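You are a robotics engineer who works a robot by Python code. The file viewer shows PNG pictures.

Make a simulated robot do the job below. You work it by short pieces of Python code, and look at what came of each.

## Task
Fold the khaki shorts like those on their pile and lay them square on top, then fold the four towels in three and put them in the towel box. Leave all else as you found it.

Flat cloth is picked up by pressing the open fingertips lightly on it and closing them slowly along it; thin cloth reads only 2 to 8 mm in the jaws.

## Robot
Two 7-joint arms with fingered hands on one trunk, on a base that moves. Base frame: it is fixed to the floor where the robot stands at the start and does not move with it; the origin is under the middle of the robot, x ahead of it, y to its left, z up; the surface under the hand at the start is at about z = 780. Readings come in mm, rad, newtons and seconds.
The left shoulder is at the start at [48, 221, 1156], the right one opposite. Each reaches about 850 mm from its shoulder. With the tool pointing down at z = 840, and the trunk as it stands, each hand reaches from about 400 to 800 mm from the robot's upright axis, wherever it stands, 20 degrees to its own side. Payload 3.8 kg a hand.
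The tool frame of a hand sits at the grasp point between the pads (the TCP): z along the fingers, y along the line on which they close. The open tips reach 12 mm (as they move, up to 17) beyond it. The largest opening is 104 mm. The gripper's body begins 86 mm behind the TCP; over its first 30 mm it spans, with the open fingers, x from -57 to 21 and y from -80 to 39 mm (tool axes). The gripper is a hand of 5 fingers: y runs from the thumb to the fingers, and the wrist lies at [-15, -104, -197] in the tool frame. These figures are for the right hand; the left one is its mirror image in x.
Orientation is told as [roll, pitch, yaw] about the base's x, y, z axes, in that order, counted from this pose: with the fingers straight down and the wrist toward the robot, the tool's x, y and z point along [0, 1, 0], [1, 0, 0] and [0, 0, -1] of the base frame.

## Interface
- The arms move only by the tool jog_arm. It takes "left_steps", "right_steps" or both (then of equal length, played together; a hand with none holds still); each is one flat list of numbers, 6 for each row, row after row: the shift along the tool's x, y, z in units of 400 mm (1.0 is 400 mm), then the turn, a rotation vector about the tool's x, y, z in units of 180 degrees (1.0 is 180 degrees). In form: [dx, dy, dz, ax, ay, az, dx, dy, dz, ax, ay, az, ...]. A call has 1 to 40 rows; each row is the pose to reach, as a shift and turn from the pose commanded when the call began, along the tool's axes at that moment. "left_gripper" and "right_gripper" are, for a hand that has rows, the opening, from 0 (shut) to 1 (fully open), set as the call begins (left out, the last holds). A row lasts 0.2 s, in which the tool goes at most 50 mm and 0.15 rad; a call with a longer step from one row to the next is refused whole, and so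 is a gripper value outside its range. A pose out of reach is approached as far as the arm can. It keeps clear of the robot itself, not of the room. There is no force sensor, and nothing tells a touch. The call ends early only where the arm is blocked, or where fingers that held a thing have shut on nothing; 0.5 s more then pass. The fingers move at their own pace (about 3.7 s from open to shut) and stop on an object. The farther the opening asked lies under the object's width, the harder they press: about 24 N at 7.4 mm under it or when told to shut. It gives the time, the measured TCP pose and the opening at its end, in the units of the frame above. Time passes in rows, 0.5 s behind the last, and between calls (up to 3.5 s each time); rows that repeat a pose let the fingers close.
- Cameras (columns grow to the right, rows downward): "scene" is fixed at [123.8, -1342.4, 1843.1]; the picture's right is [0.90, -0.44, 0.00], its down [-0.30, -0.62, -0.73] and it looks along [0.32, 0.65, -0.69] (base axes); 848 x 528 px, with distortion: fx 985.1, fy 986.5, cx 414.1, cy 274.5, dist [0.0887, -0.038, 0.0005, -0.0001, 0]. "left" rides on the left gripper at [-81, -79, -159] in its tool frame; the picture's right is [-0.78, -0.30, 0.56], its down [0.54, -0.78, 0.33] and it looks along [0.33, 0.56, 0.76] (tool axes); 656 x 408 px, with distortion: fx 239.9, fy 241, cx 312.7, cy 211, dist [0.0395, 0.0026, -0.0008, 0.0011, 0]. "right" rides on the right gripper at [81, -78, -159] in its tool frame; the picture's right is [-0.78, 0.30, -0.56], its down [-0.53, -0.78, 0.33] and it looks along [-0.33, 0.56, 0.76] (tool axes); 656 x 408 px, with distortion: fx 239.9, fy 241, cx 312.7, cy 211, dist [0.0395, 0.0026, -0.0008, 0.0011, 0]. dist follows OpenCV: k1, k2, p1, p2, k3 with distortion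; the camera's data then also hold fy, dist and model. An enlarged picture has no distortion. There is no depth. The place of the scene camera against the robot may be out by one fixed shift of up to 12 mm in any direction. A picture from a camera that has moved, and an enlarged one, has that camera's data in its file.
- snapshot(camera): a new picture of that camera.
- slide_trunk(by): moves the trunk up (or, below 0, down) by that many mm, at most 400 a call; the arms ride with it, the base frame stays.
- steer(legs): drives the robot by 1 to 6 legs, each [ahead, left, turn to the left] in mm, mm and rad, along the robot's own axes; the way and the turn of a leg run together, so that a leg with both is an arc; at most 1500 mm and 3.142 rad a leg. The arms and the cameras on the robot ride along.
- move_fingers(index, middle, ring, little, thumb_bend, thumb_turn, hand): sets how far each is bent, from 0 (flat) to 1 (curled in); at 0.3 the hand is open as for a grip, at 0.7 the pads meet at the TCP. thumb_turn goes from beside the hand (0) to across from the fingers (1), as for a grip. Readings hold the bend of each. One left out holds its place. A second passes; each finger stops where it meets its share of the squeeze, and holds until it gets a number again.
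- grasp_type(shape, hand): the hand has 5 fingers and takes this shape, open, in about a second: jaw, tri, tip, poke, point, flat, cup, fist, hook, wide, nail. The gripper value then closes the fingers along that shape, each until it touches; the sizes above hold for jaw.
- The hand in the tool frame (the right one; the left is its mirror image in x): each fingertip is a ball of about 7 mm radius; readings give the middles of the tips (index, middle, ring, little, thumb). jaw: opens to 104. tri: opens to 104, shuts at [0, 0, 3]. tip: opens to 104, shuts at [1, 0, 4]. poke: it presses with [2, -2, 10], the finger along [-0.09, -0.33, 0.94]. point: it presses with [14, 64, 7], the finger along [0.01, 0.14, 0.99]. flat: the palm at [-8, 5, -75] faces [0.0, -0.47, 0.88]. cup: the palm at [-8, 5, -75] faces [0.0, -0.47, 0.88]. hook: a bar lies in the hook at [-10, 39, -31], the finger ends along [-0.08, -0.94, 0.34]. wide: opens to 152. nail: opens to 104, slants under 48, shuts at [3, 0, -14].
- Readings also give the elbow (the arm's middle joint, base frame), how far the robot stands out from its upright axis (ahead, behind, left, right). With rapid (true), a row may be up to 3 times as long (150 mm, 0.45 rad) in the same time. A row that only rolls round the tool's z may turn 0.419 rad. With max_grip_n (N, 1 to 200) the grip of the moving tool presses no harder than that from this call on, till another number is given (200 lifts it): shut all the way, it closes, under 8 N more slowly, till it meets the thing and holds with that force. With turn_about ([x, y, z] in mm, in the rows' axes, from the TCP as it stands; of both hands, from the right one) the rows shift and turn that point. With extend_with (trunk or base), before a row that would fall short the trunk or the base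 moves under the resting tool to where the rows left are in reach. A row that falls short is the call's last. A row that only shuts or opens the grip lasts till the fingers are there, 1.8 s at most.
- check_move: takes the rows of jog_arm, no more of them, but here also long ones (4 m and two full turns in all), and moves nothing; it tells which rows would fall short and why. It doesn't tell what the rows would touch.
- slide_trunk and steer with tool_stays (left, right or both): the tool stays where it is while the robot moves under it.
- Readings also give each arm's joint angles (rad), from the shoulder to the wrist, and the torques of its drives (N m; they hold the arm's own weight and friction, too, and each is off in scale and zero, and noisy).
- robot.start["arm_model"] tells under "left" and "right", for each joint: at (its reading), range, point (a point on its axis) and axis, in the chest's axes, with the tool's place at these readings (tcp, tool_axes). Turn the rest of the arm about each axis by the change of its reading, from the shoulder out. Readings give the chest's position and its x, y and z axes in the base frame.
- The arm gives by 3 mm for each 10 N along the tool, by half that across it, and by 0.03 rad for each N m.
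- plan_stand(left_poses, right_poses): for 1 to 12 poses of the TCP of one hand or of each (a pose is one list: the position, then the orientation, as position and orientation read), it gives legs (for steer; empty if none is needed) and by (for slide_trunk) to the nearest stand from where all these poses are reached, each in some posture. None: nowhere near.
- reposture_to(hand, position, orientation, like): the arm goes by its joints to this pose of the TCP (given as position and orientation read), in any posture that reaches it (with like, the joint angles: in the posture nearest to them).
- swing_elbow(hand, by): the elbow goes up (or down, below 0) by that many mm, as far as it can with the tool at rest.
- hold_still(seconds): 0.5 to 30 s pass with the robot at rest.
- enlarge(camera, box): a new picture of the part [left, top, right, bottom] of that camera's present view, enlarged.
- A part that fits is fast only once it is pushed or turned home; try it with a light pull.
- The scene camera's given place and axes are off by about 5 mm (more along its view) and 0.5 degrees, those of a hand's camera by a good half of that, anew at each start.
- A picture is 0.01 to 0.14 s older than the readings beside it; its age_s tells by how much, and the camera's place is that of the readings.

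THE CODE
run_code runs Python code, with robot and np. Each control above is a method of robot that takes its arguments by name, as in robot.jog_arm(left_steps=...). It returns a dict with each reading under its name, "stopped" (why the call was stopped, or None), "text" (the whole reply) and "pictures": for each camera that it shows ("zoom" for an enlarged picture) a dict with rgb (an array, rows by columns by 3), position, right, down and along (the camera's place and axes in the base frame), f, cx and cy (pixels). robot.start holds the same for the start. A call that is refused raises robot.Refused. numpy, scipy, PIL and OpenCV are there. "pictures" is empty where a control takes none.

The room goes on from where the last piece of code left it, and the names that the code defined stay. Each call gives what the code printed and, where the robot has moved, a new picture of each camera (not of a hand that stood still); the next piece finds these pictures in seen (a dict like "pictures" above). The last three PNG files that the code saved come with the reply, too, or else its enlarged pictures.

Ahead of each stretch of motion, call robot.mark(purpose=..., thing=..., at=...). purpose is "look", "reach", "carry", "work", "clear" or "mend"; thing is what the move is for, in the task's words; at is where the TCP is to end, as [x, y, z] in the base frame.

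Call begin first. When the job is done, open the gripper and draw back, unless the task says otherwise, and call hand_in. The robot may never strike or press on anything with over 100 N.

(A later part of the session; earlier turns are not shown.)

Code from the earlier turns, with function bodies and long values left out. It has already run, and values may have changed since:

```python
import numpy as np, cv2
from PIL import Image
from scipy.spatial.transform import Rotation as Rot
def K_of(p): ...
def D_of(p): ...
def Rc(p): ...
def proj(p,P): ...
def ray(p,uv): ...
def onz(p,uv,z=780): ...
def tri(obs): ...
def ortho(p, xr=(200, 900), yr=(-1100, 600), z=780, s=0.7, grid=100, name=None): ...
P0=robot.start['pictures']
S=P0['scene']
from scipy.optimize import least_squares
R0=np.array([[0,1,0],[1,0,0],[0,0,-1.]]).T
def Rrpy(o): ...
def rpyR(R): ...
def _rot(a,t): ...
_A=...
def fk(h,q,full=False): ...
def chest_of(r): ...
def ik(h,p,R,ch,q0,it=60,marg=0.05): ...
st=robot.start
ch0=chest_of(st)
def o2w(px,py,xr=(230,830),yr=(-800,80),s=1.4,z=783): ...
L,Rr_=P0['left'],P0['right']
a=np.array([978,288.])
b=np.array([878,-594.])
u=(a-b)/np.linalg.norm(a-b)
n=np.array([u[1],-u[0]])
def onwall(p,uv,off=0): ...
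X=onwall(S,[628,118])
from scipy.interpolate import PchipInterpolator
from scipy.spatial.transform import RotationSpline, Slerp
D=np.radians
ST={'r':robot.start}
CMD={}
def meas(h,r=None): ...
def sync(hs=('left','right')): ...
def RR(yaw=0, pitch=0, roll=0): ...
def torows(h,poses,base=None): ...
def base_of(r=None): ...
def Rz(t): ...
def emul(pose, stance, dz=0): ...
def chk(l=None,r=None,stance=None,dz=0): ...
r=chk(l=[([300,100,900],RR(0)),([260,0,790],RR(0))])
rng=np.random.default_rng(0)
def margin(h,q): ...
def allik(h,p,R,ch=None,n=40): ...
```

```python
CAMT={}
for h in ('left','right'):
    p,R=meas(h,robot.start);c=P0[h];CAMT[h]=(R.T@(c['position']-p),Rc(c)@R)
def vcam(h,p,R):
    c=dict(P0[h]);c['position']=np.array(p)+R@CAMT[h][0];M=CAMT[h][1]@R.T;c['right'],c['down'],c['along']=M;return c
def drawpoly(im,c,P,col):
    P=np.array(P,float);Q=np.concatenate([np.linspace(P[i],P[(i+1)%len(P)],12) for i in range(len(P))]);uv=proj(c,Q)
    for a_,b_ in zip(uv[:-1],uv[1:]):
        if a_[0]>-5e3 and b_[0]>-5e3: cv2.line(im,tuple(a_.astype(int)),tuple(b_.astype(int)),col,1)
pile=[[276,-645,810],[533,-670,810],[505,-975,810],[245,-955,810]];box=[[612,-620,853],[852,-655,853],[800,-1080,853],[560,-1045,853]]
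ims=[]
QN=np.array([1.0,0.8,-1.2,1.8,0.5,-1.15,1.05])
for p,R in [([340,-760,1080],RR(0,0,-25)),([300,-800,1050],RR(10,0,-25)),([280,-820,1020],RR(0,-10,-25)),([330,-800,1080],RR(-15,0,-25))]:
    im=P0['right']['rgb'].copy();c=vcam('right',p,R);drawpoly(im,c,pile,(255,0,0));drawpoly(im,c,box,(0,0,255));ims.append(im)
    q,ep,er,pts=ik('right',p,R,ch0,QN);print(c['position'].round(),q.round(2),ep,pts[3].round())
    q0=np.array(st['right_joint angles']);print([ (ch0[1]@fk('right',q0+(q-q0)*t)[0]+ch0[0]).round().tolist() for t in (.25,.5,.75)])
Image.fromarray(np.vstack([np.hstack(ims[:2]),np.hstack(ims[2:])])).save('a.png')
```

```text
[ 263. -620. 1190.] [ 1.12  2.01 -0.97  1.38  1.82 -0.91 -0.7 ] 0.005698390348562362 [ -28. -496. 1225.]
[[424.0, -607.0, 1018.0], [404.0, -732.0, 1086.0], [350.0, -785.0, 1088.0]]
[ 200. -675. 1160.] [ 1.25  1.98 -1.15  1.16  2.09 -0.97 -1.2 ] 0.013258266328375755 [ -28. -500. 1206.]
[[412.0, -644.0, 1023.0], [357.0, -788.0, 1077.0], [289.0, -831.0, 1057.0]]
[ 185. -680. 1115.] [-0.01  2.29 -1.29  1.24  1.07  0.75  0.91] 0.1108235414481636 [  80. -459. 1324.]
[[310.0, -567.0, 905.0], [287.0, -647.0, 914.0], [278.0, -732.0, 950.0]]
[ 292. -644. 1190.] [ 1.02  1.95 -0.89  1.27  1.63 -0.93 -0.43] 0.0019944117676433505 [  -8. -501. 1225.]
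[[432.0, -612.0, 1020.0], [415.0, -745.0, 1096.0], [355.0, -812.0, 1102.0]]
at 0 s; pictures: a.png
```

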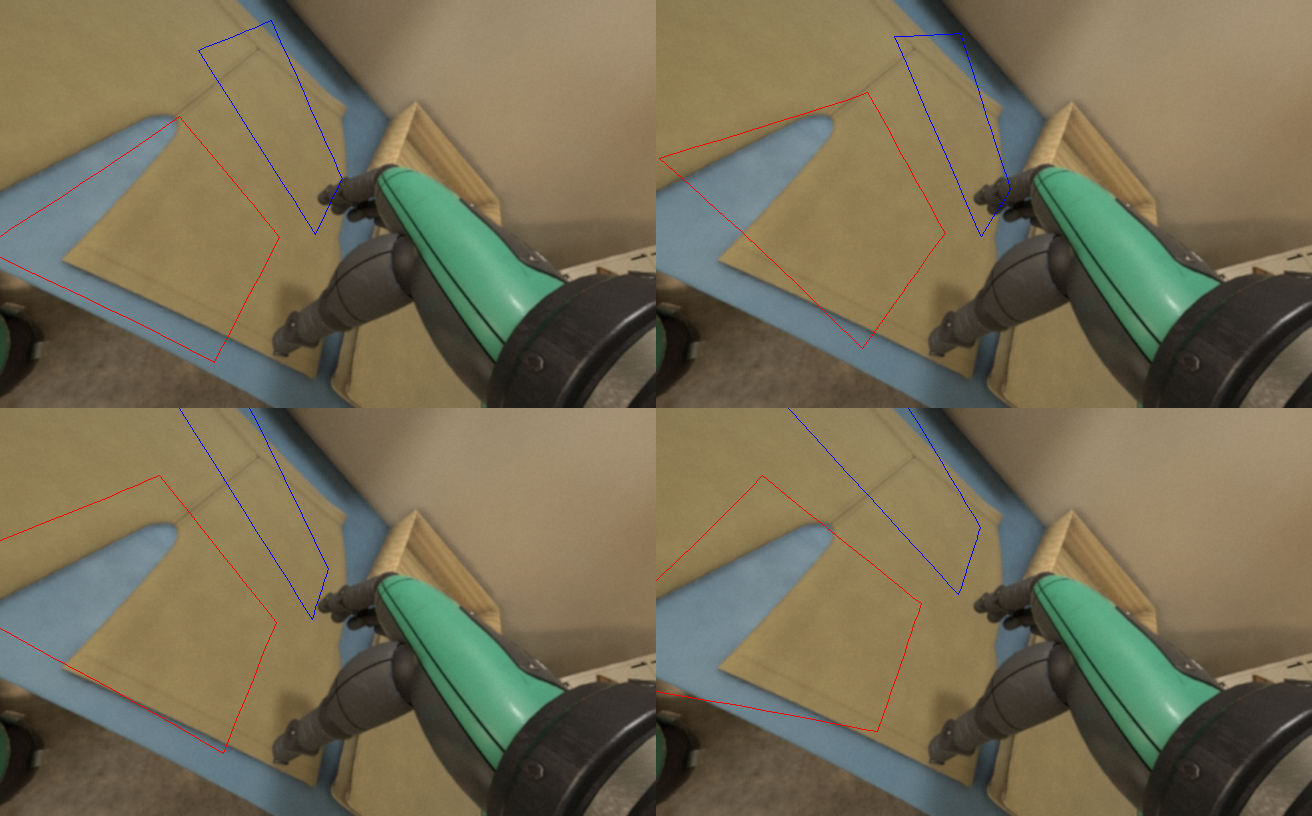

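```python
p,R=[290,-770,1020],RR(-5,0,-22)
o=allik('right',p,R,n=60);o.sort(key=lambda t:t[1][2])
q0=np.array(st['right_joint angles'])
for q,e in o:
    if q[5]<0 and q[1]<1.6:
        tr=np.array([ch0[1]@fk('right',q0+(q-q0)*t)[0]+ch0[0] for t in np.linspace(0,1,9)])
        print(q.round(2),e.round(),margin('right',q).min().round(2),tr[[2,4,6]].round().tolist())
im=P0['right']['rgb'].copy();c=vcam('right',p,R);drawpoly(im,c,pile,(255,0,0));drawpoly(im,c,box,(0,0,255));Image.fromarray(im).save('a.png');print(c['position'])
```

```text
[ 0.36  0.89  1.13  1.45  0.58 -1.7  -1.03] [  97. -465.  999.] 0.31 [[571.0, -464.0, 1115.0], [563.0, -585.0, 1313.0], [416.0, -753.0, 1253.0]]
[ 0.81  0.74  1.15  1.45  0.14 -1.81 -1.32] [ 181. -438. 1010.] 0.2 [[577.0, -463.0, 1181.0], [495.0, -603.0, 1436.0], [315.0, -791.0, 1326.0]]
[ 0.81  0.74  1.15  1.45  0.14 -1.81 -1.32] [ 181. -438. 1010.] 0.2 [[577.0, -463.0, 1181.0], [495.0, -603.0, 1437.0], [315.0, -791.0, 1327.0]]
[-0.03  0.99  1.18  1.45  0.87 -1.55 -0.86] [  37. -480. 1019.] 0.45 [[563.0, -458.0, 1069.0], [593.0, -560.0, 1222.0], [468.0, -721.0, 1184.0]]
[-0.12  1.01  1.21  1.45  0.92 -1.52 -0.83] [  26. -483. 1025.] 0.49 [[561.0, -455.0, 1060.0], [598.0, -554.0, 1203.0], [476.0, -714.0, 1169.0]]
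[-0.29  1.04  1.25  1.45  1.02 -1.45 -0.78] [   6. -487. 1039.] 0.56 [[558.0, -450.0, 1043.0], [604.0, -542.0, 1168.0], [490.0, -701.0, 1140.0]]
[-0.43  1.06  1.3   1.45  1.1  -1.39 -0.75] [  -8. -490. 1052.] 0.62 [[555.0, -445.0, 1030.0], [608.0, -531.0, 1140.0], [498.0, -690.0, 1116.0]]
[-0.47  1.07  1.32  1.45  1.13 -1.37 -0.74] [ -12. -491. 1057.] 0.64 [[553.0, -443.0, 1025.0], [609.0, -527.0, 1132.0], [500.0, -687.0, 1108.0]]
[-0.95  1.1   1.51  1.45  1.36 -1.18 -0.67] [ -44. -495. 1105.] 0.2 [[542.0, -423.0, 983.0], [609.0, -490.0, 1044.0], [510.0, -655.0, 1026.0]]
[-1.03  1.1   1.55  1.45  1.39 -1.15 -0.66] [ -48. -495. 1114.] 0.12 [[540.0, -419.0, 976.0], [607.0, -483.0, 1030.0], [509.0, -650.0, 1012.0]]
[-1.1   1.11  1.58  1.45  1.43 -1.12 -0.66] [ -51. -495. 1121.] 0.05 [[538.0, -416.0, 970.0], [605.0, -478.0, 1018.0], [508.0, -646.0, 1001.0]]
[-1.1   1.11  1.58  1.45  1.43 -1.12 -0.66] [ -51. -495. 1121.] 0.05 [[538.0, -416.0, 970.0], [605.0, -478.0, 1018.0], [508.0, -645.0, 1000.0]]
[ 1.76  0.51  1.44  1.45 -0.88 -1.55 -1.97] [ 288. -388. 1172.] 0.46 [[557.0, -432.0, 1341.0], [205.0, -585.0, 1657.0], [-12.0, -822.0, 1349.0]]
[ 1.84  0.5   1.48  1.45 -0.95 -1.5  -2.01] [ 288. -387. 1190.] 0.51 [[552.0, -428.0, 1354.0], [174.0, -581.0, 1668.0], [-41.0, -820.0, 1338.0]]
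[ 1.96  0.49  1.53  1.45 -1.08 -1.41 -2.07] [ 283. -385. 1220.] 0.6 [[544.0, -423.0, 1375.0], [122.0, -572.0, 1680.0], [-85.0, -816.0, 1316.0]]
[ 1.98  0.49  1.54  1.45 -1.09 -1.4  -2.07] [ 282. -385. 1224.] 0.61 [[543.0, -422.0, 1378.0], [115.0, -571.0, 1682.0], [-91.0, -815.0, 1312.0]]
[ 2.13  0.49  1.6   1.45 -1.23 -1.29 -2.12] [ 269. -385. 1256.] 0.72 [[532.0, -416.0, 1402.0], [54.0, -559.0, 1690.0], [-139.0, -806.0, 1279.0]]
[ 2.91  0.62  1.9   1.45 -2.03 -0.69 -2.08] [ 136. -413. 1359.] 0.06 [[458.0, -391.0, 1508.0], [-236.0, -480.0, 1637.0], [-289.0, -714.0, 1035.0]]
[ 224.94405147 -629.2839264  1137.13364244]
at 0 s; pictures: a.png
```

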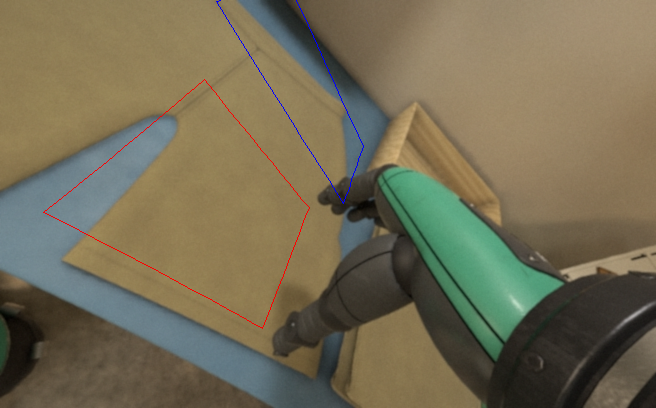

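```python
def smooth_path(wps,n):
    # wps: list of (p,R) incl. start; returns function of s in [0,1] through the waypoints at times n
    P=np.array([w[0] for w in wps],float); Rs=Rot.from_matrix(np.array([w[1] for w in wps]))
    fp=PchipInterpolator(n,P) if len(wps)>2 else (lambda t: P[0]+(P[1]-P[0])*((np.asarray(t)-n[0])/(n[1]-n[0]))[...,None])
    sl=Slerp(n,Rs)
    return lambda t:(fp(t),sl(t).as_matrix())
def plan(l=None,r=None,v=42,w=0.125,ease=True,start=None):
    W={h:[(start or CMD)[h]]+[(np.array(p,float),R) for p,R in ps] for h,ps in (('left',l),('right',r)) if ps is not None}
    m=len(next(iter(W.values())))-1
    vs=np.broadcast_to(np.array(v,float),(m,))
    seg=np.zeros(m)+1e-3
    for h,ws in W.items():
        assert len(ws)==m+1
        for i in range(m):
            seg[i]=max(seg[i],np.linalg.norm(ws[i+1][0]-ws[i][0])/vs[i],Rot.from_matrix(ws[i+1][1]@ws[i][1].T).magnitude()/w)
    T=np.r_[0,np.cumsum(seg)]; F={h:smooth_path(ws,T) for h,ws in W.items()}
    N=max(1,int(np.ceil(T[-1]+(1 if ease and T[-1]>3 else 0))))
    while True:
        dt=np.ones(N)
        if ease and N>3: dt[0]=dt[-1]=0.5
        t=np.clip(np.cumsum(dt)/dt.sum()*T[-1],0,T[-1]); out={};ok=True
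        for h in W:
            P,Rm=F[h](t); out[h]=list(zip(P,Rm))
            PP=np.vstack([W[h][0][0],P]);RM=np.concatenate([[W[h][0][1]],Rm])
            if np.linalg.norm(np.diff(PP,axis=0),axis=1).max()>49.5 or Rot.from_matrix(RM[1:]@RM[:-1].transpose(0,2,1)).magnitude().max()>0.148: ok=False
        if ok: return out
        N+=1
def show(r=None,hs=('left','right')):
    r=r or ST['r']
    for h in hs:
        p,R=meas(h,r); print(h,p.round(1),np.degrees(rpyR(R)).round(1),'err',(p-CMD[h][0]).round(1),'w',r[h+'_grip_width'],'q',np.round(r[h+'_joint angles'],2),'elb',np.round(r[h+'_elbow']))
    print('t',r['clock'],'base',r['robot x, y, heading'],'chest',r['chest position'],'stopped',r['stopped'])
def play(pl,lg=None,rg=None,quiet=False,**kw):
    n=len(next(iter(pl.values())))
    for i in range(0,n,40):
        a=dict(kw)
        for h,g in (('left',lg),('right',rg)):
            if h in pl:
                a[h+'_steps']=torows(h,pl[h][i:i+40])
                if g is not None: a[h+'_gripper']=float(g)
        r=robot.jog_arm(**a); ST['r']=r
        for h in pl: CMD[h]=pl[h][min(i+40,n)-1]
        bad=r['stopped'] or 'short' in r['text']
        if bad:
            print('!!',r['stopped'],[ln for ln in r['text'].split('\n') if 'short' in ln or 'stop' in ln]); show(r,list(pl)); ST['bad']=True; return r
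    ST['bad']=False
    if not quiet: show(r,list(pl))
    return r
def check(pl):
    r=robot.check_move(**{h+'_steps':torows(h,ps[:40]) for h,ps in pl.items()}); t=[ln for ln in r['text'].split('\n') if 'fingertips' not in ln]; print('check:',t); return 'every row is in reach' in r['text']
def go(l=None,r=None,lg=None,rg=None,v=42,w=0.125,ease=True,test=True,**kw):
    pl=plan(l,r,v,w,ease)
    if test:
        rr=robot.check_move(**{h+'_steps':torows(h,ps[:40]) for h,ps in pl.items()})
        if 'every row is in reach' not in rr['text']: raise RuntimeError(rr['text'])
    return play(pl,lg,rg,**kw)
robot.mark(purpose='look',thing='pile of shorts and towel box',at=[290,-770,1030])
r=go(r=[([290,-770,1030],RR(-5,0,-22))])
print(r['text'])
```

```text
right [ 290.  -770.3 1029.8] [-21.6   0.1  -5. ] err [ 0.  -0.3 -0.2] w 103.7 q [ 0.65  2.25 -1.11  1.44 -0.61  0.55  2.14] elb [ -21. -465. 1304.]
t 2.3 base [4.1, 1.6, -0.002] chest [8.2, -0.3, 1160.6] stopped None
clock: 2.3
left_position: [493.0, -59.7, 1006.5]
left_orientation: [0.004, 0.003, -0.002]
left_grip_width: 103.7
left_shape: jaw
left_bend: [0.3, 0.3, 0.3, 0.3, 0.3, 0.97]
left_fingertips: [[-6.9, 56.9, 2.9], [10.8, 58.6, 4.1], [28.0, 60.2, 0.0], [42.4, 56.7, -19.8], [-0.3, -58.9, 1.8]]
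left_joint angles: [1.588, 0.271, -1.323, 1.787, 0.859, -1.714, 1.367]
left_joint torques: [14.42, -0.57, 8.31, -0.35, -0.7, 0.0, -0.03]
left_elbow: [336.0, 271.0, 1129.8]
right_position: [290.0, -770.3, 1029.8]
right_orientation: [-0.377, 0.002, -0.087]
right_grip_width: 103.7
right_shape: jaw
right_bend: [0.3, 0.3, 0.3, 0.3, 0.3, 0.97]
right_fingertips: [[6.1, 58.1, 3.2], [-11.5, 59.0, 3.9], [-27.8, 58.6, 0.5], [-43.1, 57.4, -19.0], [-0.4, -59.3, 1.8]]
right_joint angles: [0.648, 2.25, -1.11, 1.438, -0.607, 0.552, 2.14]
right_joint torques: [1.41, 14.85, 5.48, -4.46, 0.23, -0.86, 0.02]
right_elbow: [-21.1, -464.9, 1304.0]
right joints allow a turn about the tool's z of: [0.698, -0.873]
trunk travel left (down, up): [-233.0, 223.0]
robot x, y, heading: [4.1, 1.6, -0.002]
stands out: [570.0, 320.0, 330.0, 820.0]
chest position: [8.2, -0.3, 1160.6]
chest axes: [[0.9913, 0.0001, -0.1316], [0.0, 1.0, 0.0003], [0.1316, -0.0003, 0.9913]]
at 2 s; pictures: scene, right
```

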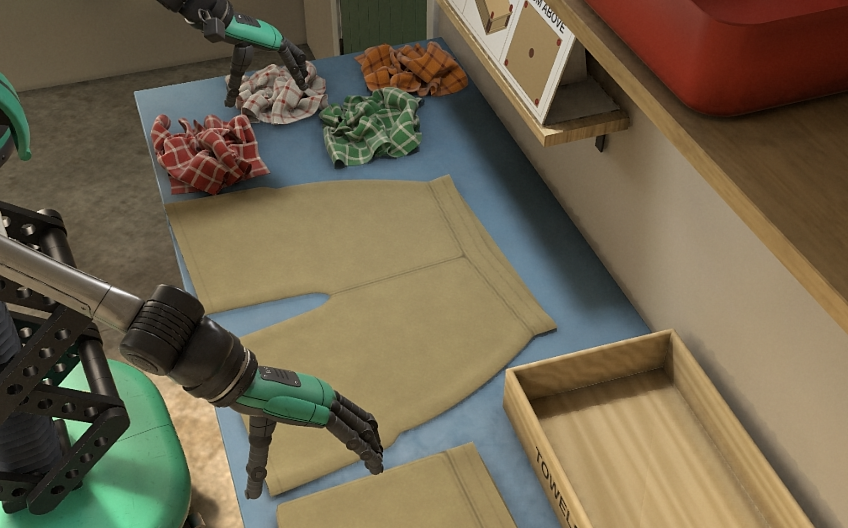

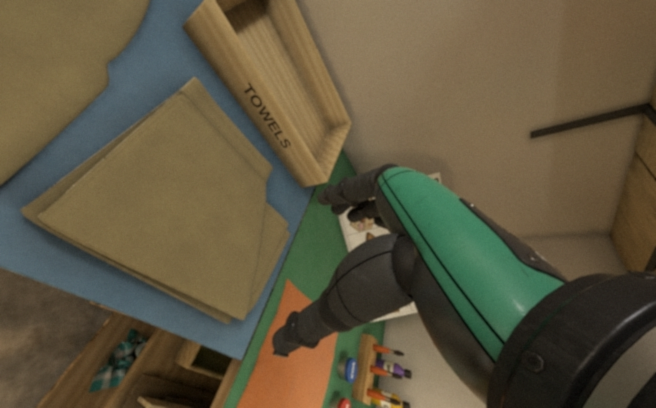

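```python
P1=dict(seen)
ortho(P1['right'],name='a.png',xr=(150,900),yr=(-1200,-500),s=1.3,grid=50,z=808)
z1=robot.enlarge(camera='right',box=[10,60,320,340])['pictures']['zoom']
z2=robot.enlarge(camera='right',box=[150,160,310,335])['pictures']['zoom']
Image.fromarray(z1['rgb']).resize((z1['rgb'].shape[1]*2,z1['rgb'].shape[0]*2),Image.BICUBIC).save('b.png')
Image.fromarray(z2['rgb']).resize((z2['rgb'].shape[1]*2,z2['rgb'].shape[0]*2),Image.BICUBIC).save('c.png')
```

```text
at 2 s; pictures: a.png, b.png, c.png
```

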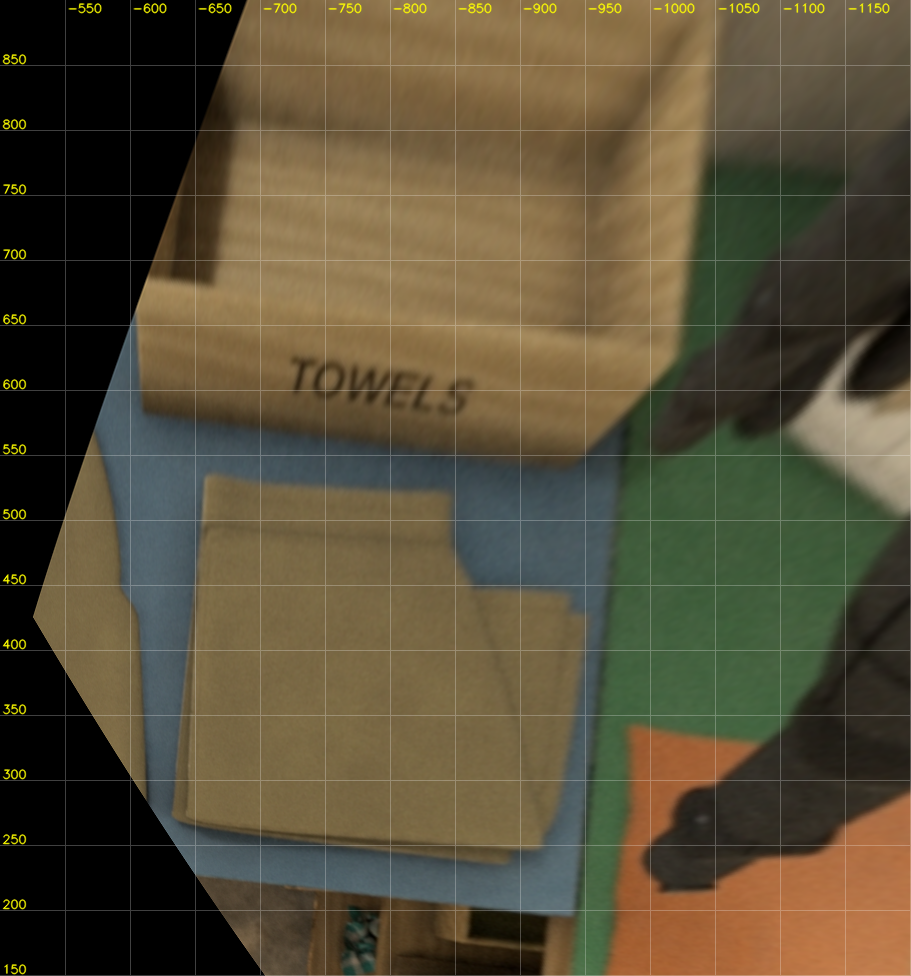

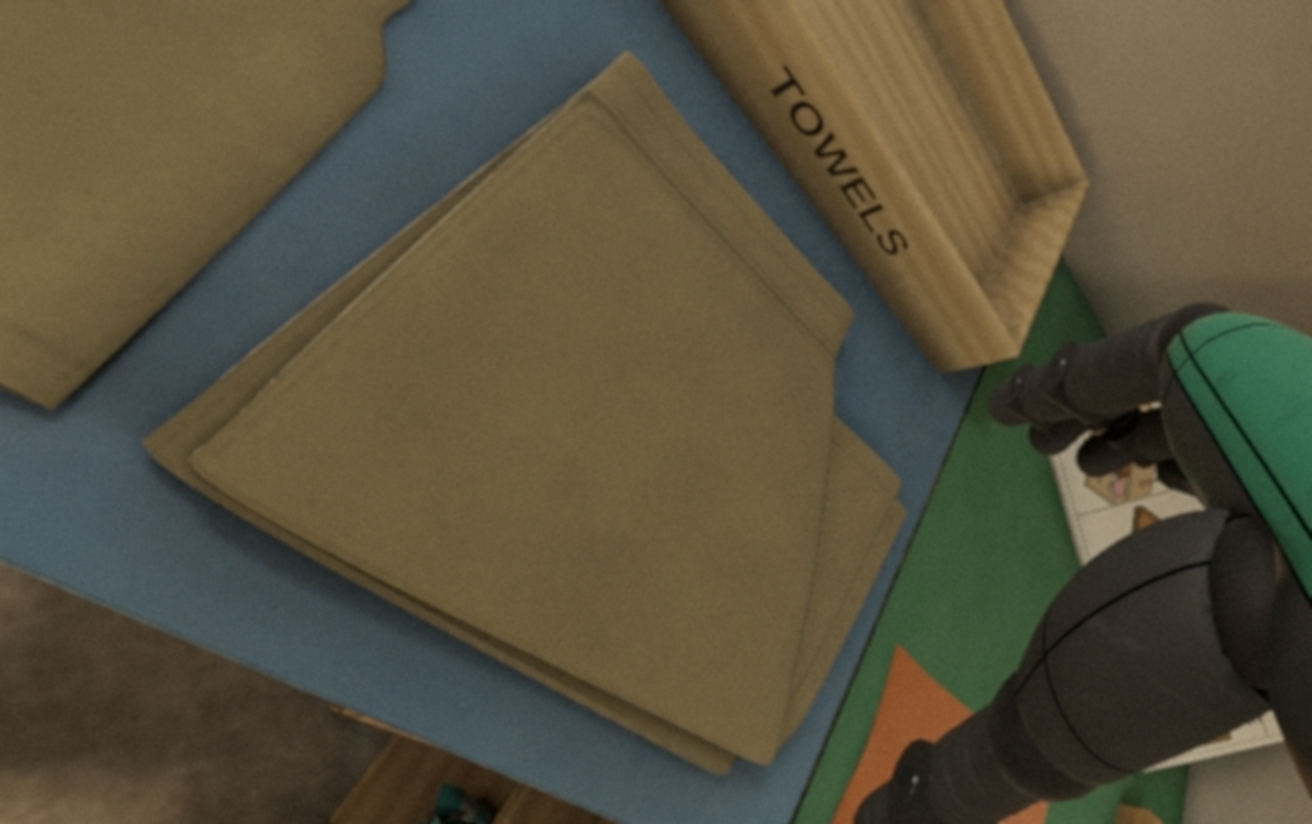

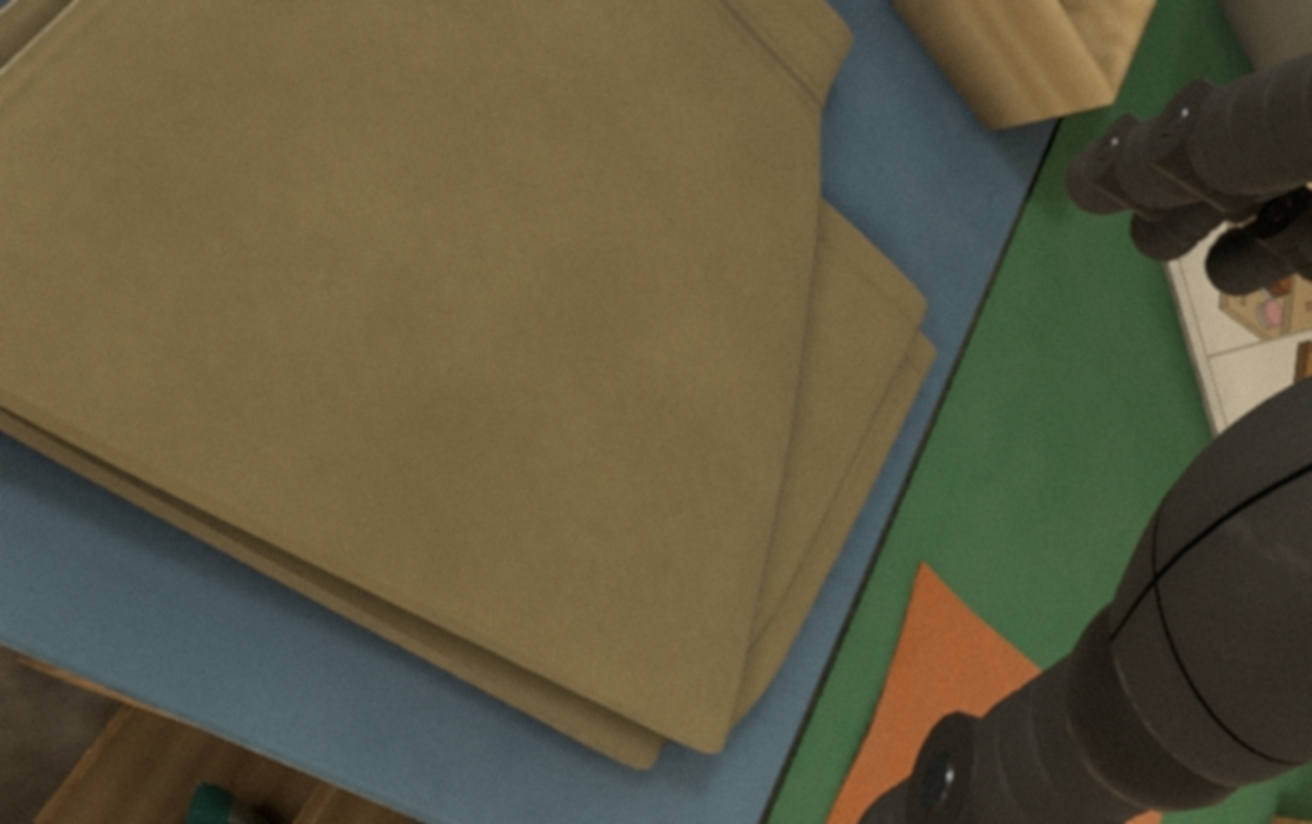

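```python
C=P1['right']
z1=robot.enlarge(camera='right',box=[0,250,280,408])['pictures']['zoom']
print('blue corner',onz(C,[[243,359],[312,187]],780).round())
print('green edge',onz(C,[[243,360],[224,407]],780).round())
for z in (0,100,300,500): print(z,onz(C,[[40,407],[108,315],[180,345]],z).round())
ortho(P1['scene'],name='a.png',xr=(230,830),yr=(-800,80),s=1.4,grid=50,z=783)
```

```text
blue corner [[  195.  -970.   780.]
 [  596. -1000.   780.]]
green edge [[ 193. -971.  780.]
 [ 131. -966.  780.]]
0 [[  -74.  -993.     0.]
 [  177. -1003.     0.]
 [  133. -1314.     0.]]
100 [[  -48.  -961.   100.]
 [  181.  -970.   100.]
 [  141. -1254.   100.]]
300 [[    4.  -898.   300.]
 [  189.  -905.   300.]
 [  157. -1135.   300.]]
500 [[   56.  -835.   500.]
 [  198.  -840.   500.]
 [  173. -1016.   500.]]
at 2 s; pictures: a.png
```

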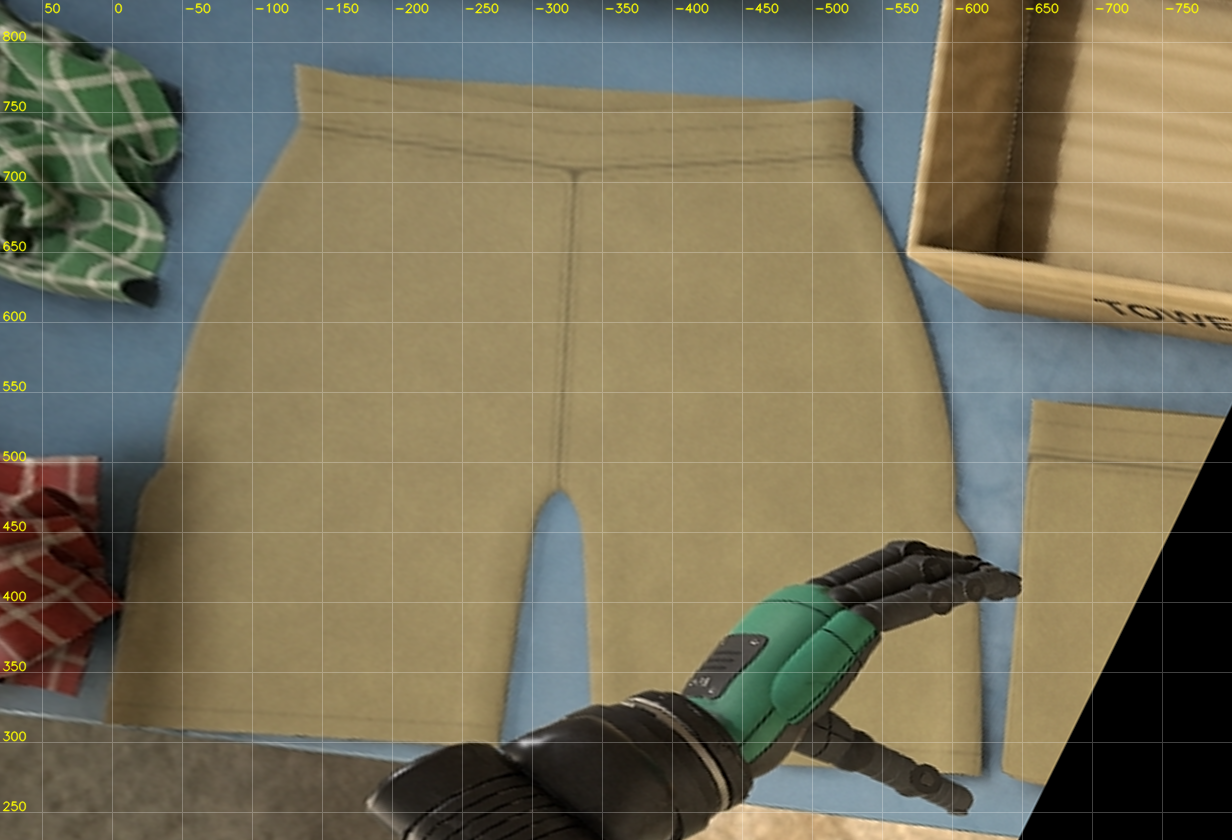

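```python
Image.fromarray(z1['rgb']).resize((z1['rgb'].shape[1]*2,z1['rgb'].shape[0]*2),Image.BICUBIC).save('b.png')
z=robot.enlarge(camera='scene',box=[140,150,300,260])['pictures']['zoom'];Image.fromarray(z['rgb']).save('c.png')
z=robot.enlarge(camera='scene',box=[390,160,570,345])['pictures']['zoom'];Image.fromarray(z['rgb']).save('d.png')
```

```text
at 2 s; pictures: b.png, c.png, d.png
```

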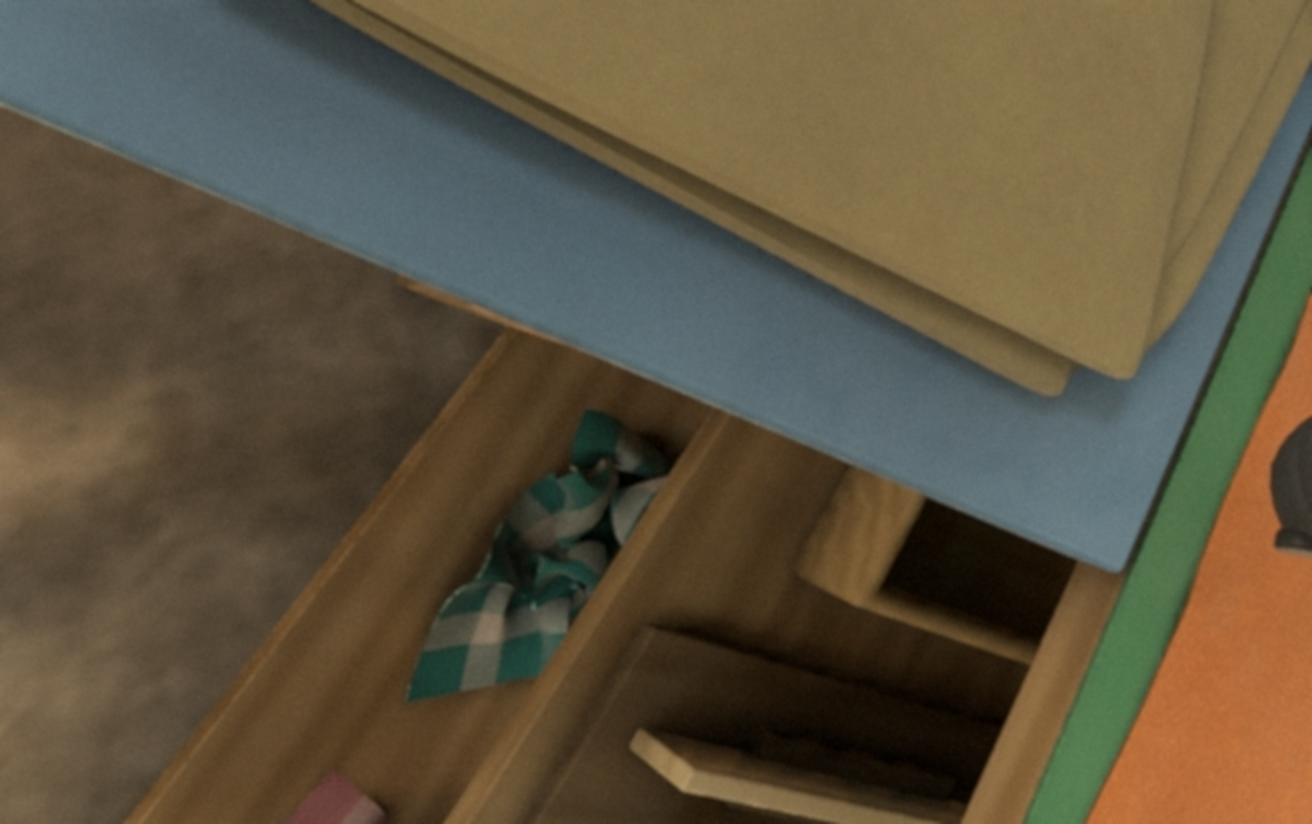

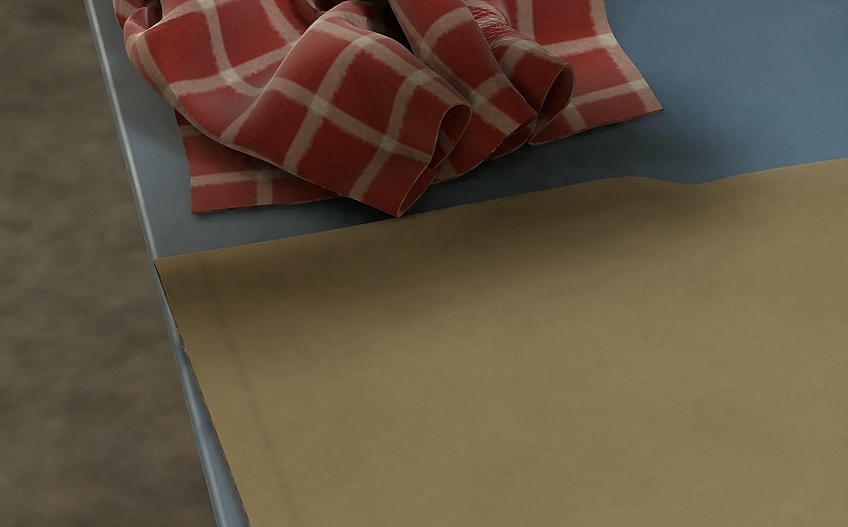

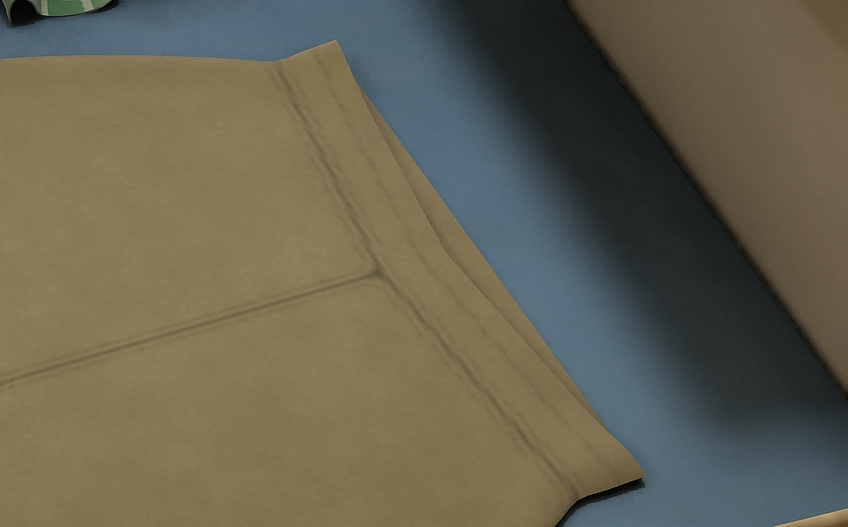

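```python
def tips(h,r=None):
    r=r or ST['r'];p,R=meas(h,r);return np.array(r[h+'_fingertips'])@R.T+p
def crop(pic,P,half=40,k=6,marks=None):
    uv=proj(pic,P);c=uv.mean(0).round().astype(int);x0,y0=c[0]-half,c[1]-half
    M=np.array([[k,0,-k*x0+(k-1)/2],[0,k,-k*y0+(k-1)/2]],float);im=cv2.warpAffine(np.ascontiguousarray(pic['rgb']),M,(2*half*k,2*half*k),flags=cv2.INTER_CUBIC)
    im=(255*(im/255.)**0.6).astype(np.uint8)
    for X,u in zip(np.atleast_2d(P),uv):
        rad=7*pic['f']/((X-pic['position'])@pic['along'])*k
        cv2.circle(im,tuple((M@np.r_[u,1]).round().astype(int)),int(rad),(255,0,0),1,cv2.LINE_AA)
    return im
a_=[crop(P0['scene'],tips('right',st),64,4),crop(P1['scene'],tips('right'),80,4)[64:-64,64:-64],crop(P1['scene'],tips('left'),64,4)]
a_[1]=cv2.resize(crop(P1['scene'],tips('right'),96,4),(512,512))
Image.fromarray(np.hstack(a_)).save('a.png')
Image.fromarray(np.hstack([crop(P1['right'],tips('right'),130,3),crop(P0['left'],tips('left',st),130,3)])).save('b.png')
```

```text
at 2 s; pictures: a.png, b.png
```

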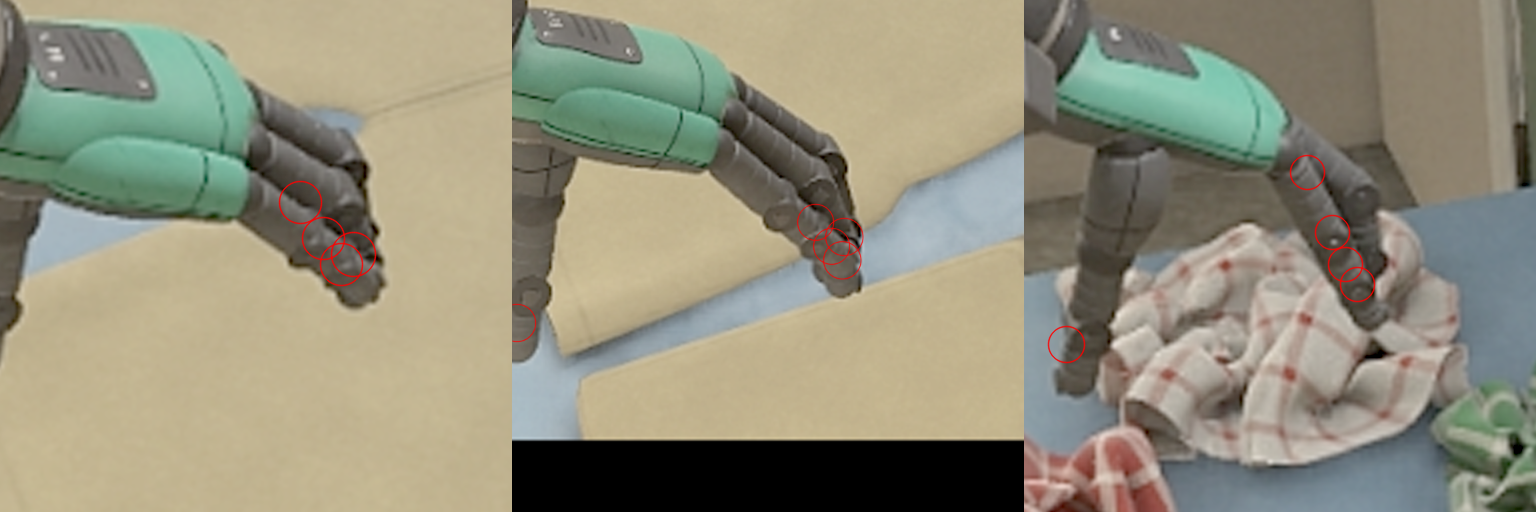

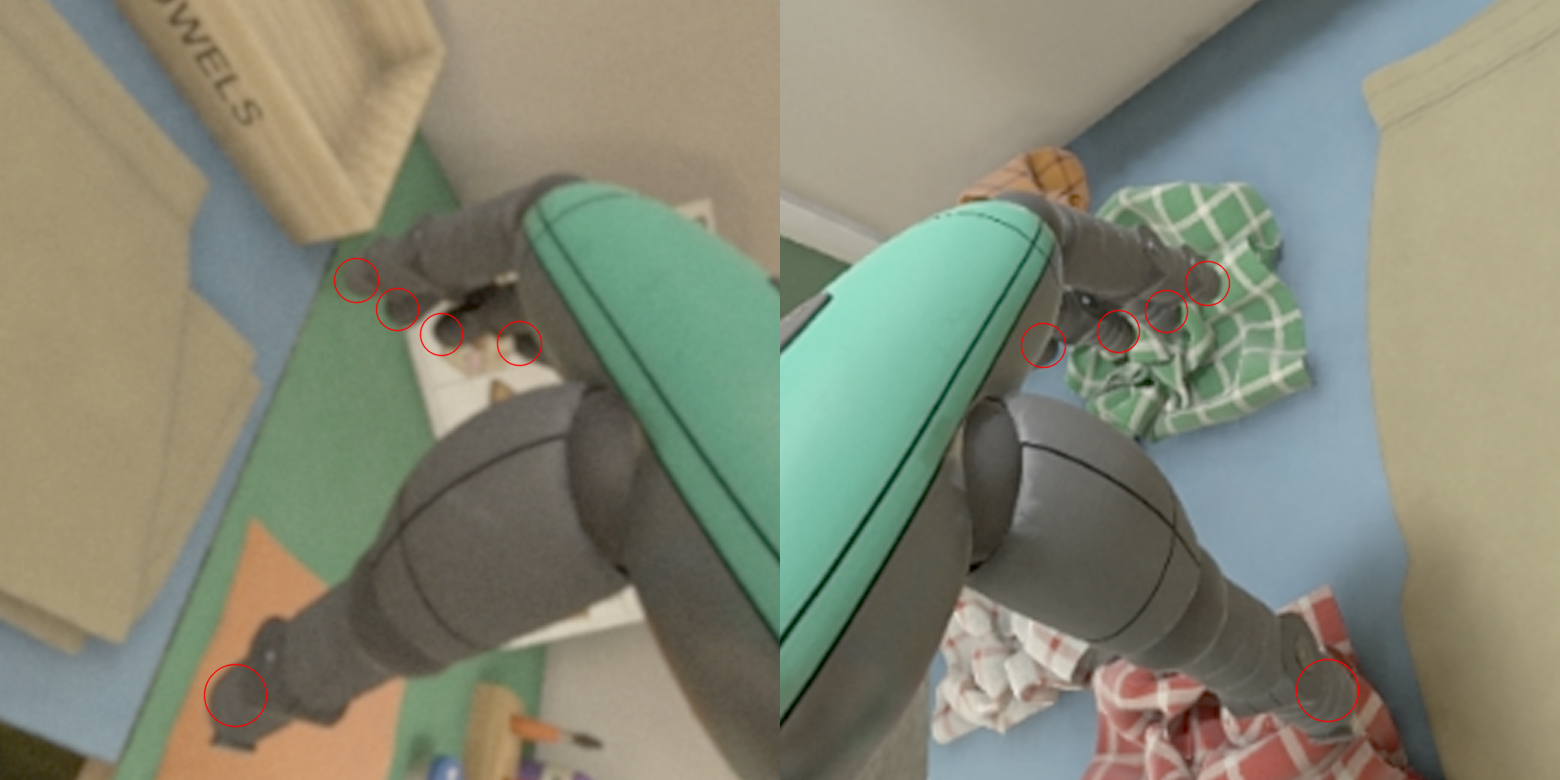

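```python
OBS=[]
def addo(P,d,w=1): OBS.append((np.array(P,float),proj(S,P)[0]+d,w))
addo(tips('right',st)[2],[4.3,5.5]);addo(tips('right')[2],[0.8,7.1]);addo(tips('right')[4],[1,7.5]);addo(tips('left')[4],[2,8]);addo(tips('left')[0],[3.7,7])
for true,sc in [((480,-305,786),(559,488)),((708,-317,786),(574,174)),((274,-614,783),(980,775)),((287,-328,783),(593,753)),((506,31,783),(99,457))]:
    OBS.append((np.array(true,float),proj(S,o2w(*sc))[0],1))
def fixcam(c,x):
    c=dict(c);Q=Rot.from_rotvec(x[3:6]).as_matrix();c['position']=np.array(c['position'])+x[:3]
    for k in ('right','down','along'): c[k]=Q@np.array(c[k])
    return c
def fit_scene():
    f=lambda x:np.r_[np.concatenate([(proj(fixcam(S,x),P)[0]-u)*w/2 for P,u,w in OBS]),x[:3]/9,x[3:]/0.008]
    s=least_squares(f,np.zeros(6),x_scale=[1,1,1,1e-3,1e-3,1e-3]);print(s.x.round(4),(s.fun[:-6]*2).round(1));return s.x
XS=fit_scene()
def sc(p=None): return fixcam(p if p is not None else seen['scene'],XS)
ortho(sc(P1['scene']),name='a.png',xr=(230,830),yr=(-800,80),s=1.4,grid=50,z=784)
def chest_at(stance,ch=None,b=None):
    c,Cx=ch or chest_of(ST['r']);b=base_of() if b is None else b;Q=Rz(stance[2]-b[2]);return (Q@(c-[b[0],b[1],0])+[stance[0],stance[1],0],Q@Cx)
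def tryp(h,p,R,stance,q0=QN):
    q,ep,er,pts=ik(h,p,R,chest_at(stance),q0);Q=Rz(-stance[2]);o=np.array([stance[0],stance[1],0])
    print(h,np.round(p),'err',round(ep,1),round(er,2),q.round(2),'elb',(Q@(pts[3]-o)).round(),'wr',(Q@(pts[5]-o)).round());return q
A=(45,40,D(-22));B=(30,-290,D(-20))
tryp('left',[728,-160,795],RR(-25),A);tryp('right',[350,-20,795],RR(20),A)
tryp('left',[712,-480,795],RR(-25),B);tryp('right',[315,-575,795],RR(0),B)
```

```text
[ 3.9198e+00 -3.7452e+00  7.4358e+00  5.4000e-03  3.5000e-03  3.6000e-03] [-1.4  0.9  0.8 -0.6  1.5 -1.   1.8 -0.5 -0.3  0.3 -1.2 -0.9  0.4 -0.8
 -0.1  2.8 -2.7  0.2  1.  -0.7]
left [ 728 -160  795] err 0.1 0.0 [ 1.27  0.15 -1.19  0.75  0.69 -0.91  0.64] elb [ 314.  237. 1044.] wr [605.  91. 992.]
right [350 -20 795] err 0.0 0.0 [ 0.9   0.55 -1.48  2.25  0.32 -1.3   0.91] elb [ 229. -351.  967.] wr [238. -22. 992.]
left [ 712 -480  795] err 0.1 0.0 [ 1.28  0.12 -1.2   0.73  0.7  -0.9   0.62] elb [ 314.  229. 1044.] wr [603.  79. 992.]
right [ 315 -575  795] err 0.0 0.0 [ 0.79  1.3  -1.27  2.4   0.43 -0.94  1.02] elb [ 115. -497. 1078.] wr [ 272. -220.  992.]
at 2 s; pictures: a.png
```

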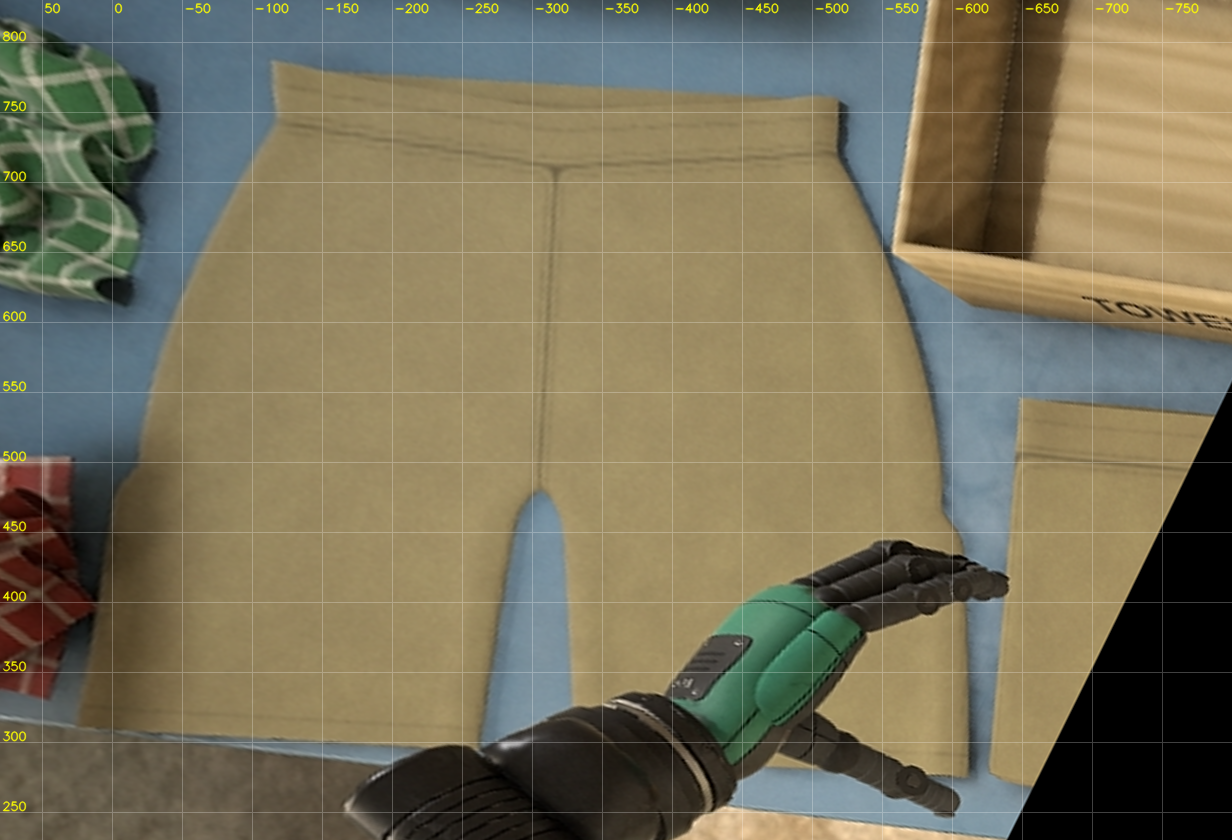

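```python
ch=chest_of(ST['r']);q0=np.array(ST['r']['right_joint angles'])
for p,R in [([400,-350,930],RR(10)),([400,-300,930],RR(20)),([450,-400,950],RR(0))]:
  for seed in (QN,[1.2,1.2,-1.5,2.2,0.3,-0.9,1.3]):
    q,ep,er,pts=ik('right',p,R,ch,seed)
    tr=np.array([ch[1]@fk('right',q0+(q-q0)*t)[0]+ch[0] for t in np.linspace(0,1,7)])
    print(q.round(2),round(ep,1),pts[3].round(),tr[1:-1].round().tolist())
```

```text
[ 0.97  1.89 -1.03  2.33  1.32 -0.7   0.48] 0.0 [   6. -506. 1213.] [[376.0, -709.0, 1021.0], [434.0, -653.0, 1019.0], [465.0, -597.0, 1009.0], [471.0, -530.0, 984.0], [451.0, -447.0, 953.0]]
[ 1.37  1.85 -1.37  2.33  1.29 -0.81  0.44] 0.0 [   0. -510. 1178.] [[368.0, -717.0, 1017.0], [422.0, -668.0, 1013.0], [453.0, -616.0, 1000.0], [462.0, -546.0, 975.0], [447.0, -454.0, 947.0]]
[ 1.01  1.79 -1.03  2.37  1.33 -0.76  0.39] 0.1 [  27. -512. 1192.] [[383.0, -703.0, 1016.0], [445.0, -639.0, 1011.0], [479.0, -574.0, 999.0], [485.0, -497.0, 975.0], [460.0, -402.0, 947.0]]
[ 1.41  1.76 -1.4   2.37  1.31 -0.83  0.36] 0.0 [  24. -513. 1168.] [[373.0, -711.0, 1010.0], [432.0, -654.0, 1003.0], [466.0, -591.0, 989.0], [477.0, -510.0, 965.0], [457.0, -408.0, 941.0]]
[ 1.02  1.76 -0.98  2.12  1.32 -0.86  0.53] 0.1 [  34. -513. 1188.] [[383.0, -722.0, 1029.0], [446.0, -680.0, 1035.0], [482.0, -638.0, 1029.0], [495.0, -582.0, 1004.0], [487.0, -500.0, 972.0]]
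[ 1.42  1.73 -1.34  2.12  1.29 -0.92  0.5 ] 0.0 [  32. -514. 1167.] [[373.0, -730.0, 1024.0], [431.0, -695.0, 1026.0], [466.0, -655.0, 1017.0], [484.0, -595.0, 992.0], [482.0, -506.0, 965.0]]
at 2 s; pictures: none, as the robot has not moved
```

```python
p,R=[440,-320,900],RR(5)
o=allik('right',p,R,n=60);o.sort(key=lambda t:t[1][2])
for q,e in o:
    if q[5]<0 and abs(q[4])<2:
        tr=np.array([ch0[1]@fk('right',q0+(q-q0)*t)[0]+ch0[0] for t in np.linspace(0,1,9)])
        print(q.round(2),e.round(),margin('right',q).min().round(2),tr[[2,4,6]].round().tolist())
```

```text
[ 0.41 -0.21  0.52  2.26  0.05 -1.87 -0.61] [ 151. -173.  885.] 0.14 [[594.0, -544.0, 999.0], [656.0, -420.0, 1079.0], [583.0, -410.0, 1031.0]]
[ 0.49 -0.34  0.59  2.26 -0.07 -1.86 -0.75] [ 169. -139.  901.] 0.06 [[604.0, -534.0, 1013.0], [660.0, -418.0, 1118.0], [581.0, -427.0, 1059.0]]
[ 0.49 -0.34  0.59  2.26 -0.07 -1.86 -0.75] [ 169. -139.  902.] 0.06 [[604.0, -533.0, 1013.0], [660.0, -418.0, 1118.0], [581.0, -427.0, 1059.0]]
[ 0.49 -0.34  0.59  2.26 -0.08 -1.86 -0.75] [ 170. -138.  902.] 0.06 [[605.0, -533.0, 1013.0], [660.0, -418.0, 1119.0], [580.0, -428.0, 1060.0]]
[ 0.49 -0.35  0.59  2.26 -0.08 -1.86 -0.76] [ 170. -138.  902.] 0.05 [[605.0, -533.0, 1013.0], [660.0, -418.0, 1120.0], [580.0, -428.0, 1060.0]]
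[ 0.5  -0.35  0.6   2.26 -0.08 -1.86 -0.76] [ 171. -136.  903.] 0.05 [[605.0, -533.0, 1014.0], [660.0, -418.0, 1121.0], [580.0, -429.0, 1061.0]]
[ 0.06  0.68  0.24  2.26  0.72 -1.53  0.19] [  60. -411.  932.] 0.25 [[529.0, -599.0, 980.0], [600.0, -464.0, 966.0], [557.0, -383.0, 931.0]]
[-0.06  1.04  0.21  2.26  0.88 -1.29  0.42] [  48. -476. 1009.] 0.25 [[508.0, -613.0, 988.0], [578.0, -482.0, 963.0], [545.0, -391.0, 924.0]]
[-0.98  1.5   0.93  2.26  1.02 -0.92  0.71] [  59. -514. 1141.] 0.17 [[511.0, -590.0, 999.0], [577.0, -432.0, 960.0], [542.0, -351.0, 922.0]]
[-1.02  1.5   0.96  2.26  1.02 -0.92  0.71] [  59. -514. 1142.] 0.14 [[512.0, -588.0, 999.0], [578.0, -429.0, 959.0], [542.0, -349.0, 922.0]]
[-1.1   1.51  1.05  2.26  1.02 -0.91  0.72] [  59. -514. 1144.] 0.05 [[515.0, -584.0, 998.0], [579.0, -421.0, 957.0], [542.0, -344.0, 920.0]]
[-1.1   1.51  1.05  2.26  1.02 -0.91  0.72] [  59. -514. 1144.] 0.05 [[515.0, -583.0, 998.0], [579.0, -421.0, 957.0], [542.0, -344.0, 920.0]]
[-1.1   1.51  1.05  2.26  1.02 -0.91  0.72] [  59. -514. 1144.] 0.05 [[515.0, -583.0, 998.0], [579.0, -421.0, 957.0], [542.0, -343.0, 920.0]]
[ 2.    1.63 -2.06  2.26  1.02 -0.91  0.72] [  59. -514. 1145.] 0.25 [[384.0, -699.0, 974.0], [458.0, -605.0, 939.0], [488.0, -468.0, 910.0]]
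[ 1.86  1.63 -1.92  2.26  1.03 -0.9   0.73] [  60. -514. 1147.] 0.25 [[389.0, -697.0, 978.0], [461.0, -604.0, 945.0], [489.0, -470.0, 914.0]]
[ 1.11  1.63 -1.18  2.26  1.03 -0.87  0.75] [  62. -514. 1159.] 0.25 [[416.0, -681.0, 996.0], [485.0, -587.0, 972.0], [497.0, -467.0, 931.0]]
[ 0.64  1.65 -0.74  2.26  1.04 -0.84  0.78] [  65. -514. 1170.] 0.25 [[433.0, -668.0, 1004.0], [503.0, -567.0, 982.0], [506.0, -454.0, 938.0]]
[ 0.41  1.69 -0.51  2.26  1.04 -0.81  0.8 ] [  67. -513. 1181.] 0.25 [[440.0, -661.0, 1008.0], [511.0, -555.0, 986.0], [510.0, -445.0, 941.0]]
[ 0.07  1.86 -0.25  2.26  1.05 -0.67  0.92] [  81. -503. 1229.] 0.25 [[442.0, -654.0, 1017.0], [513.0, -540.0, 994.0], [512.0, -431.0, 948.0]]
at 2 s; pictures: none, as the robot has not moved
```

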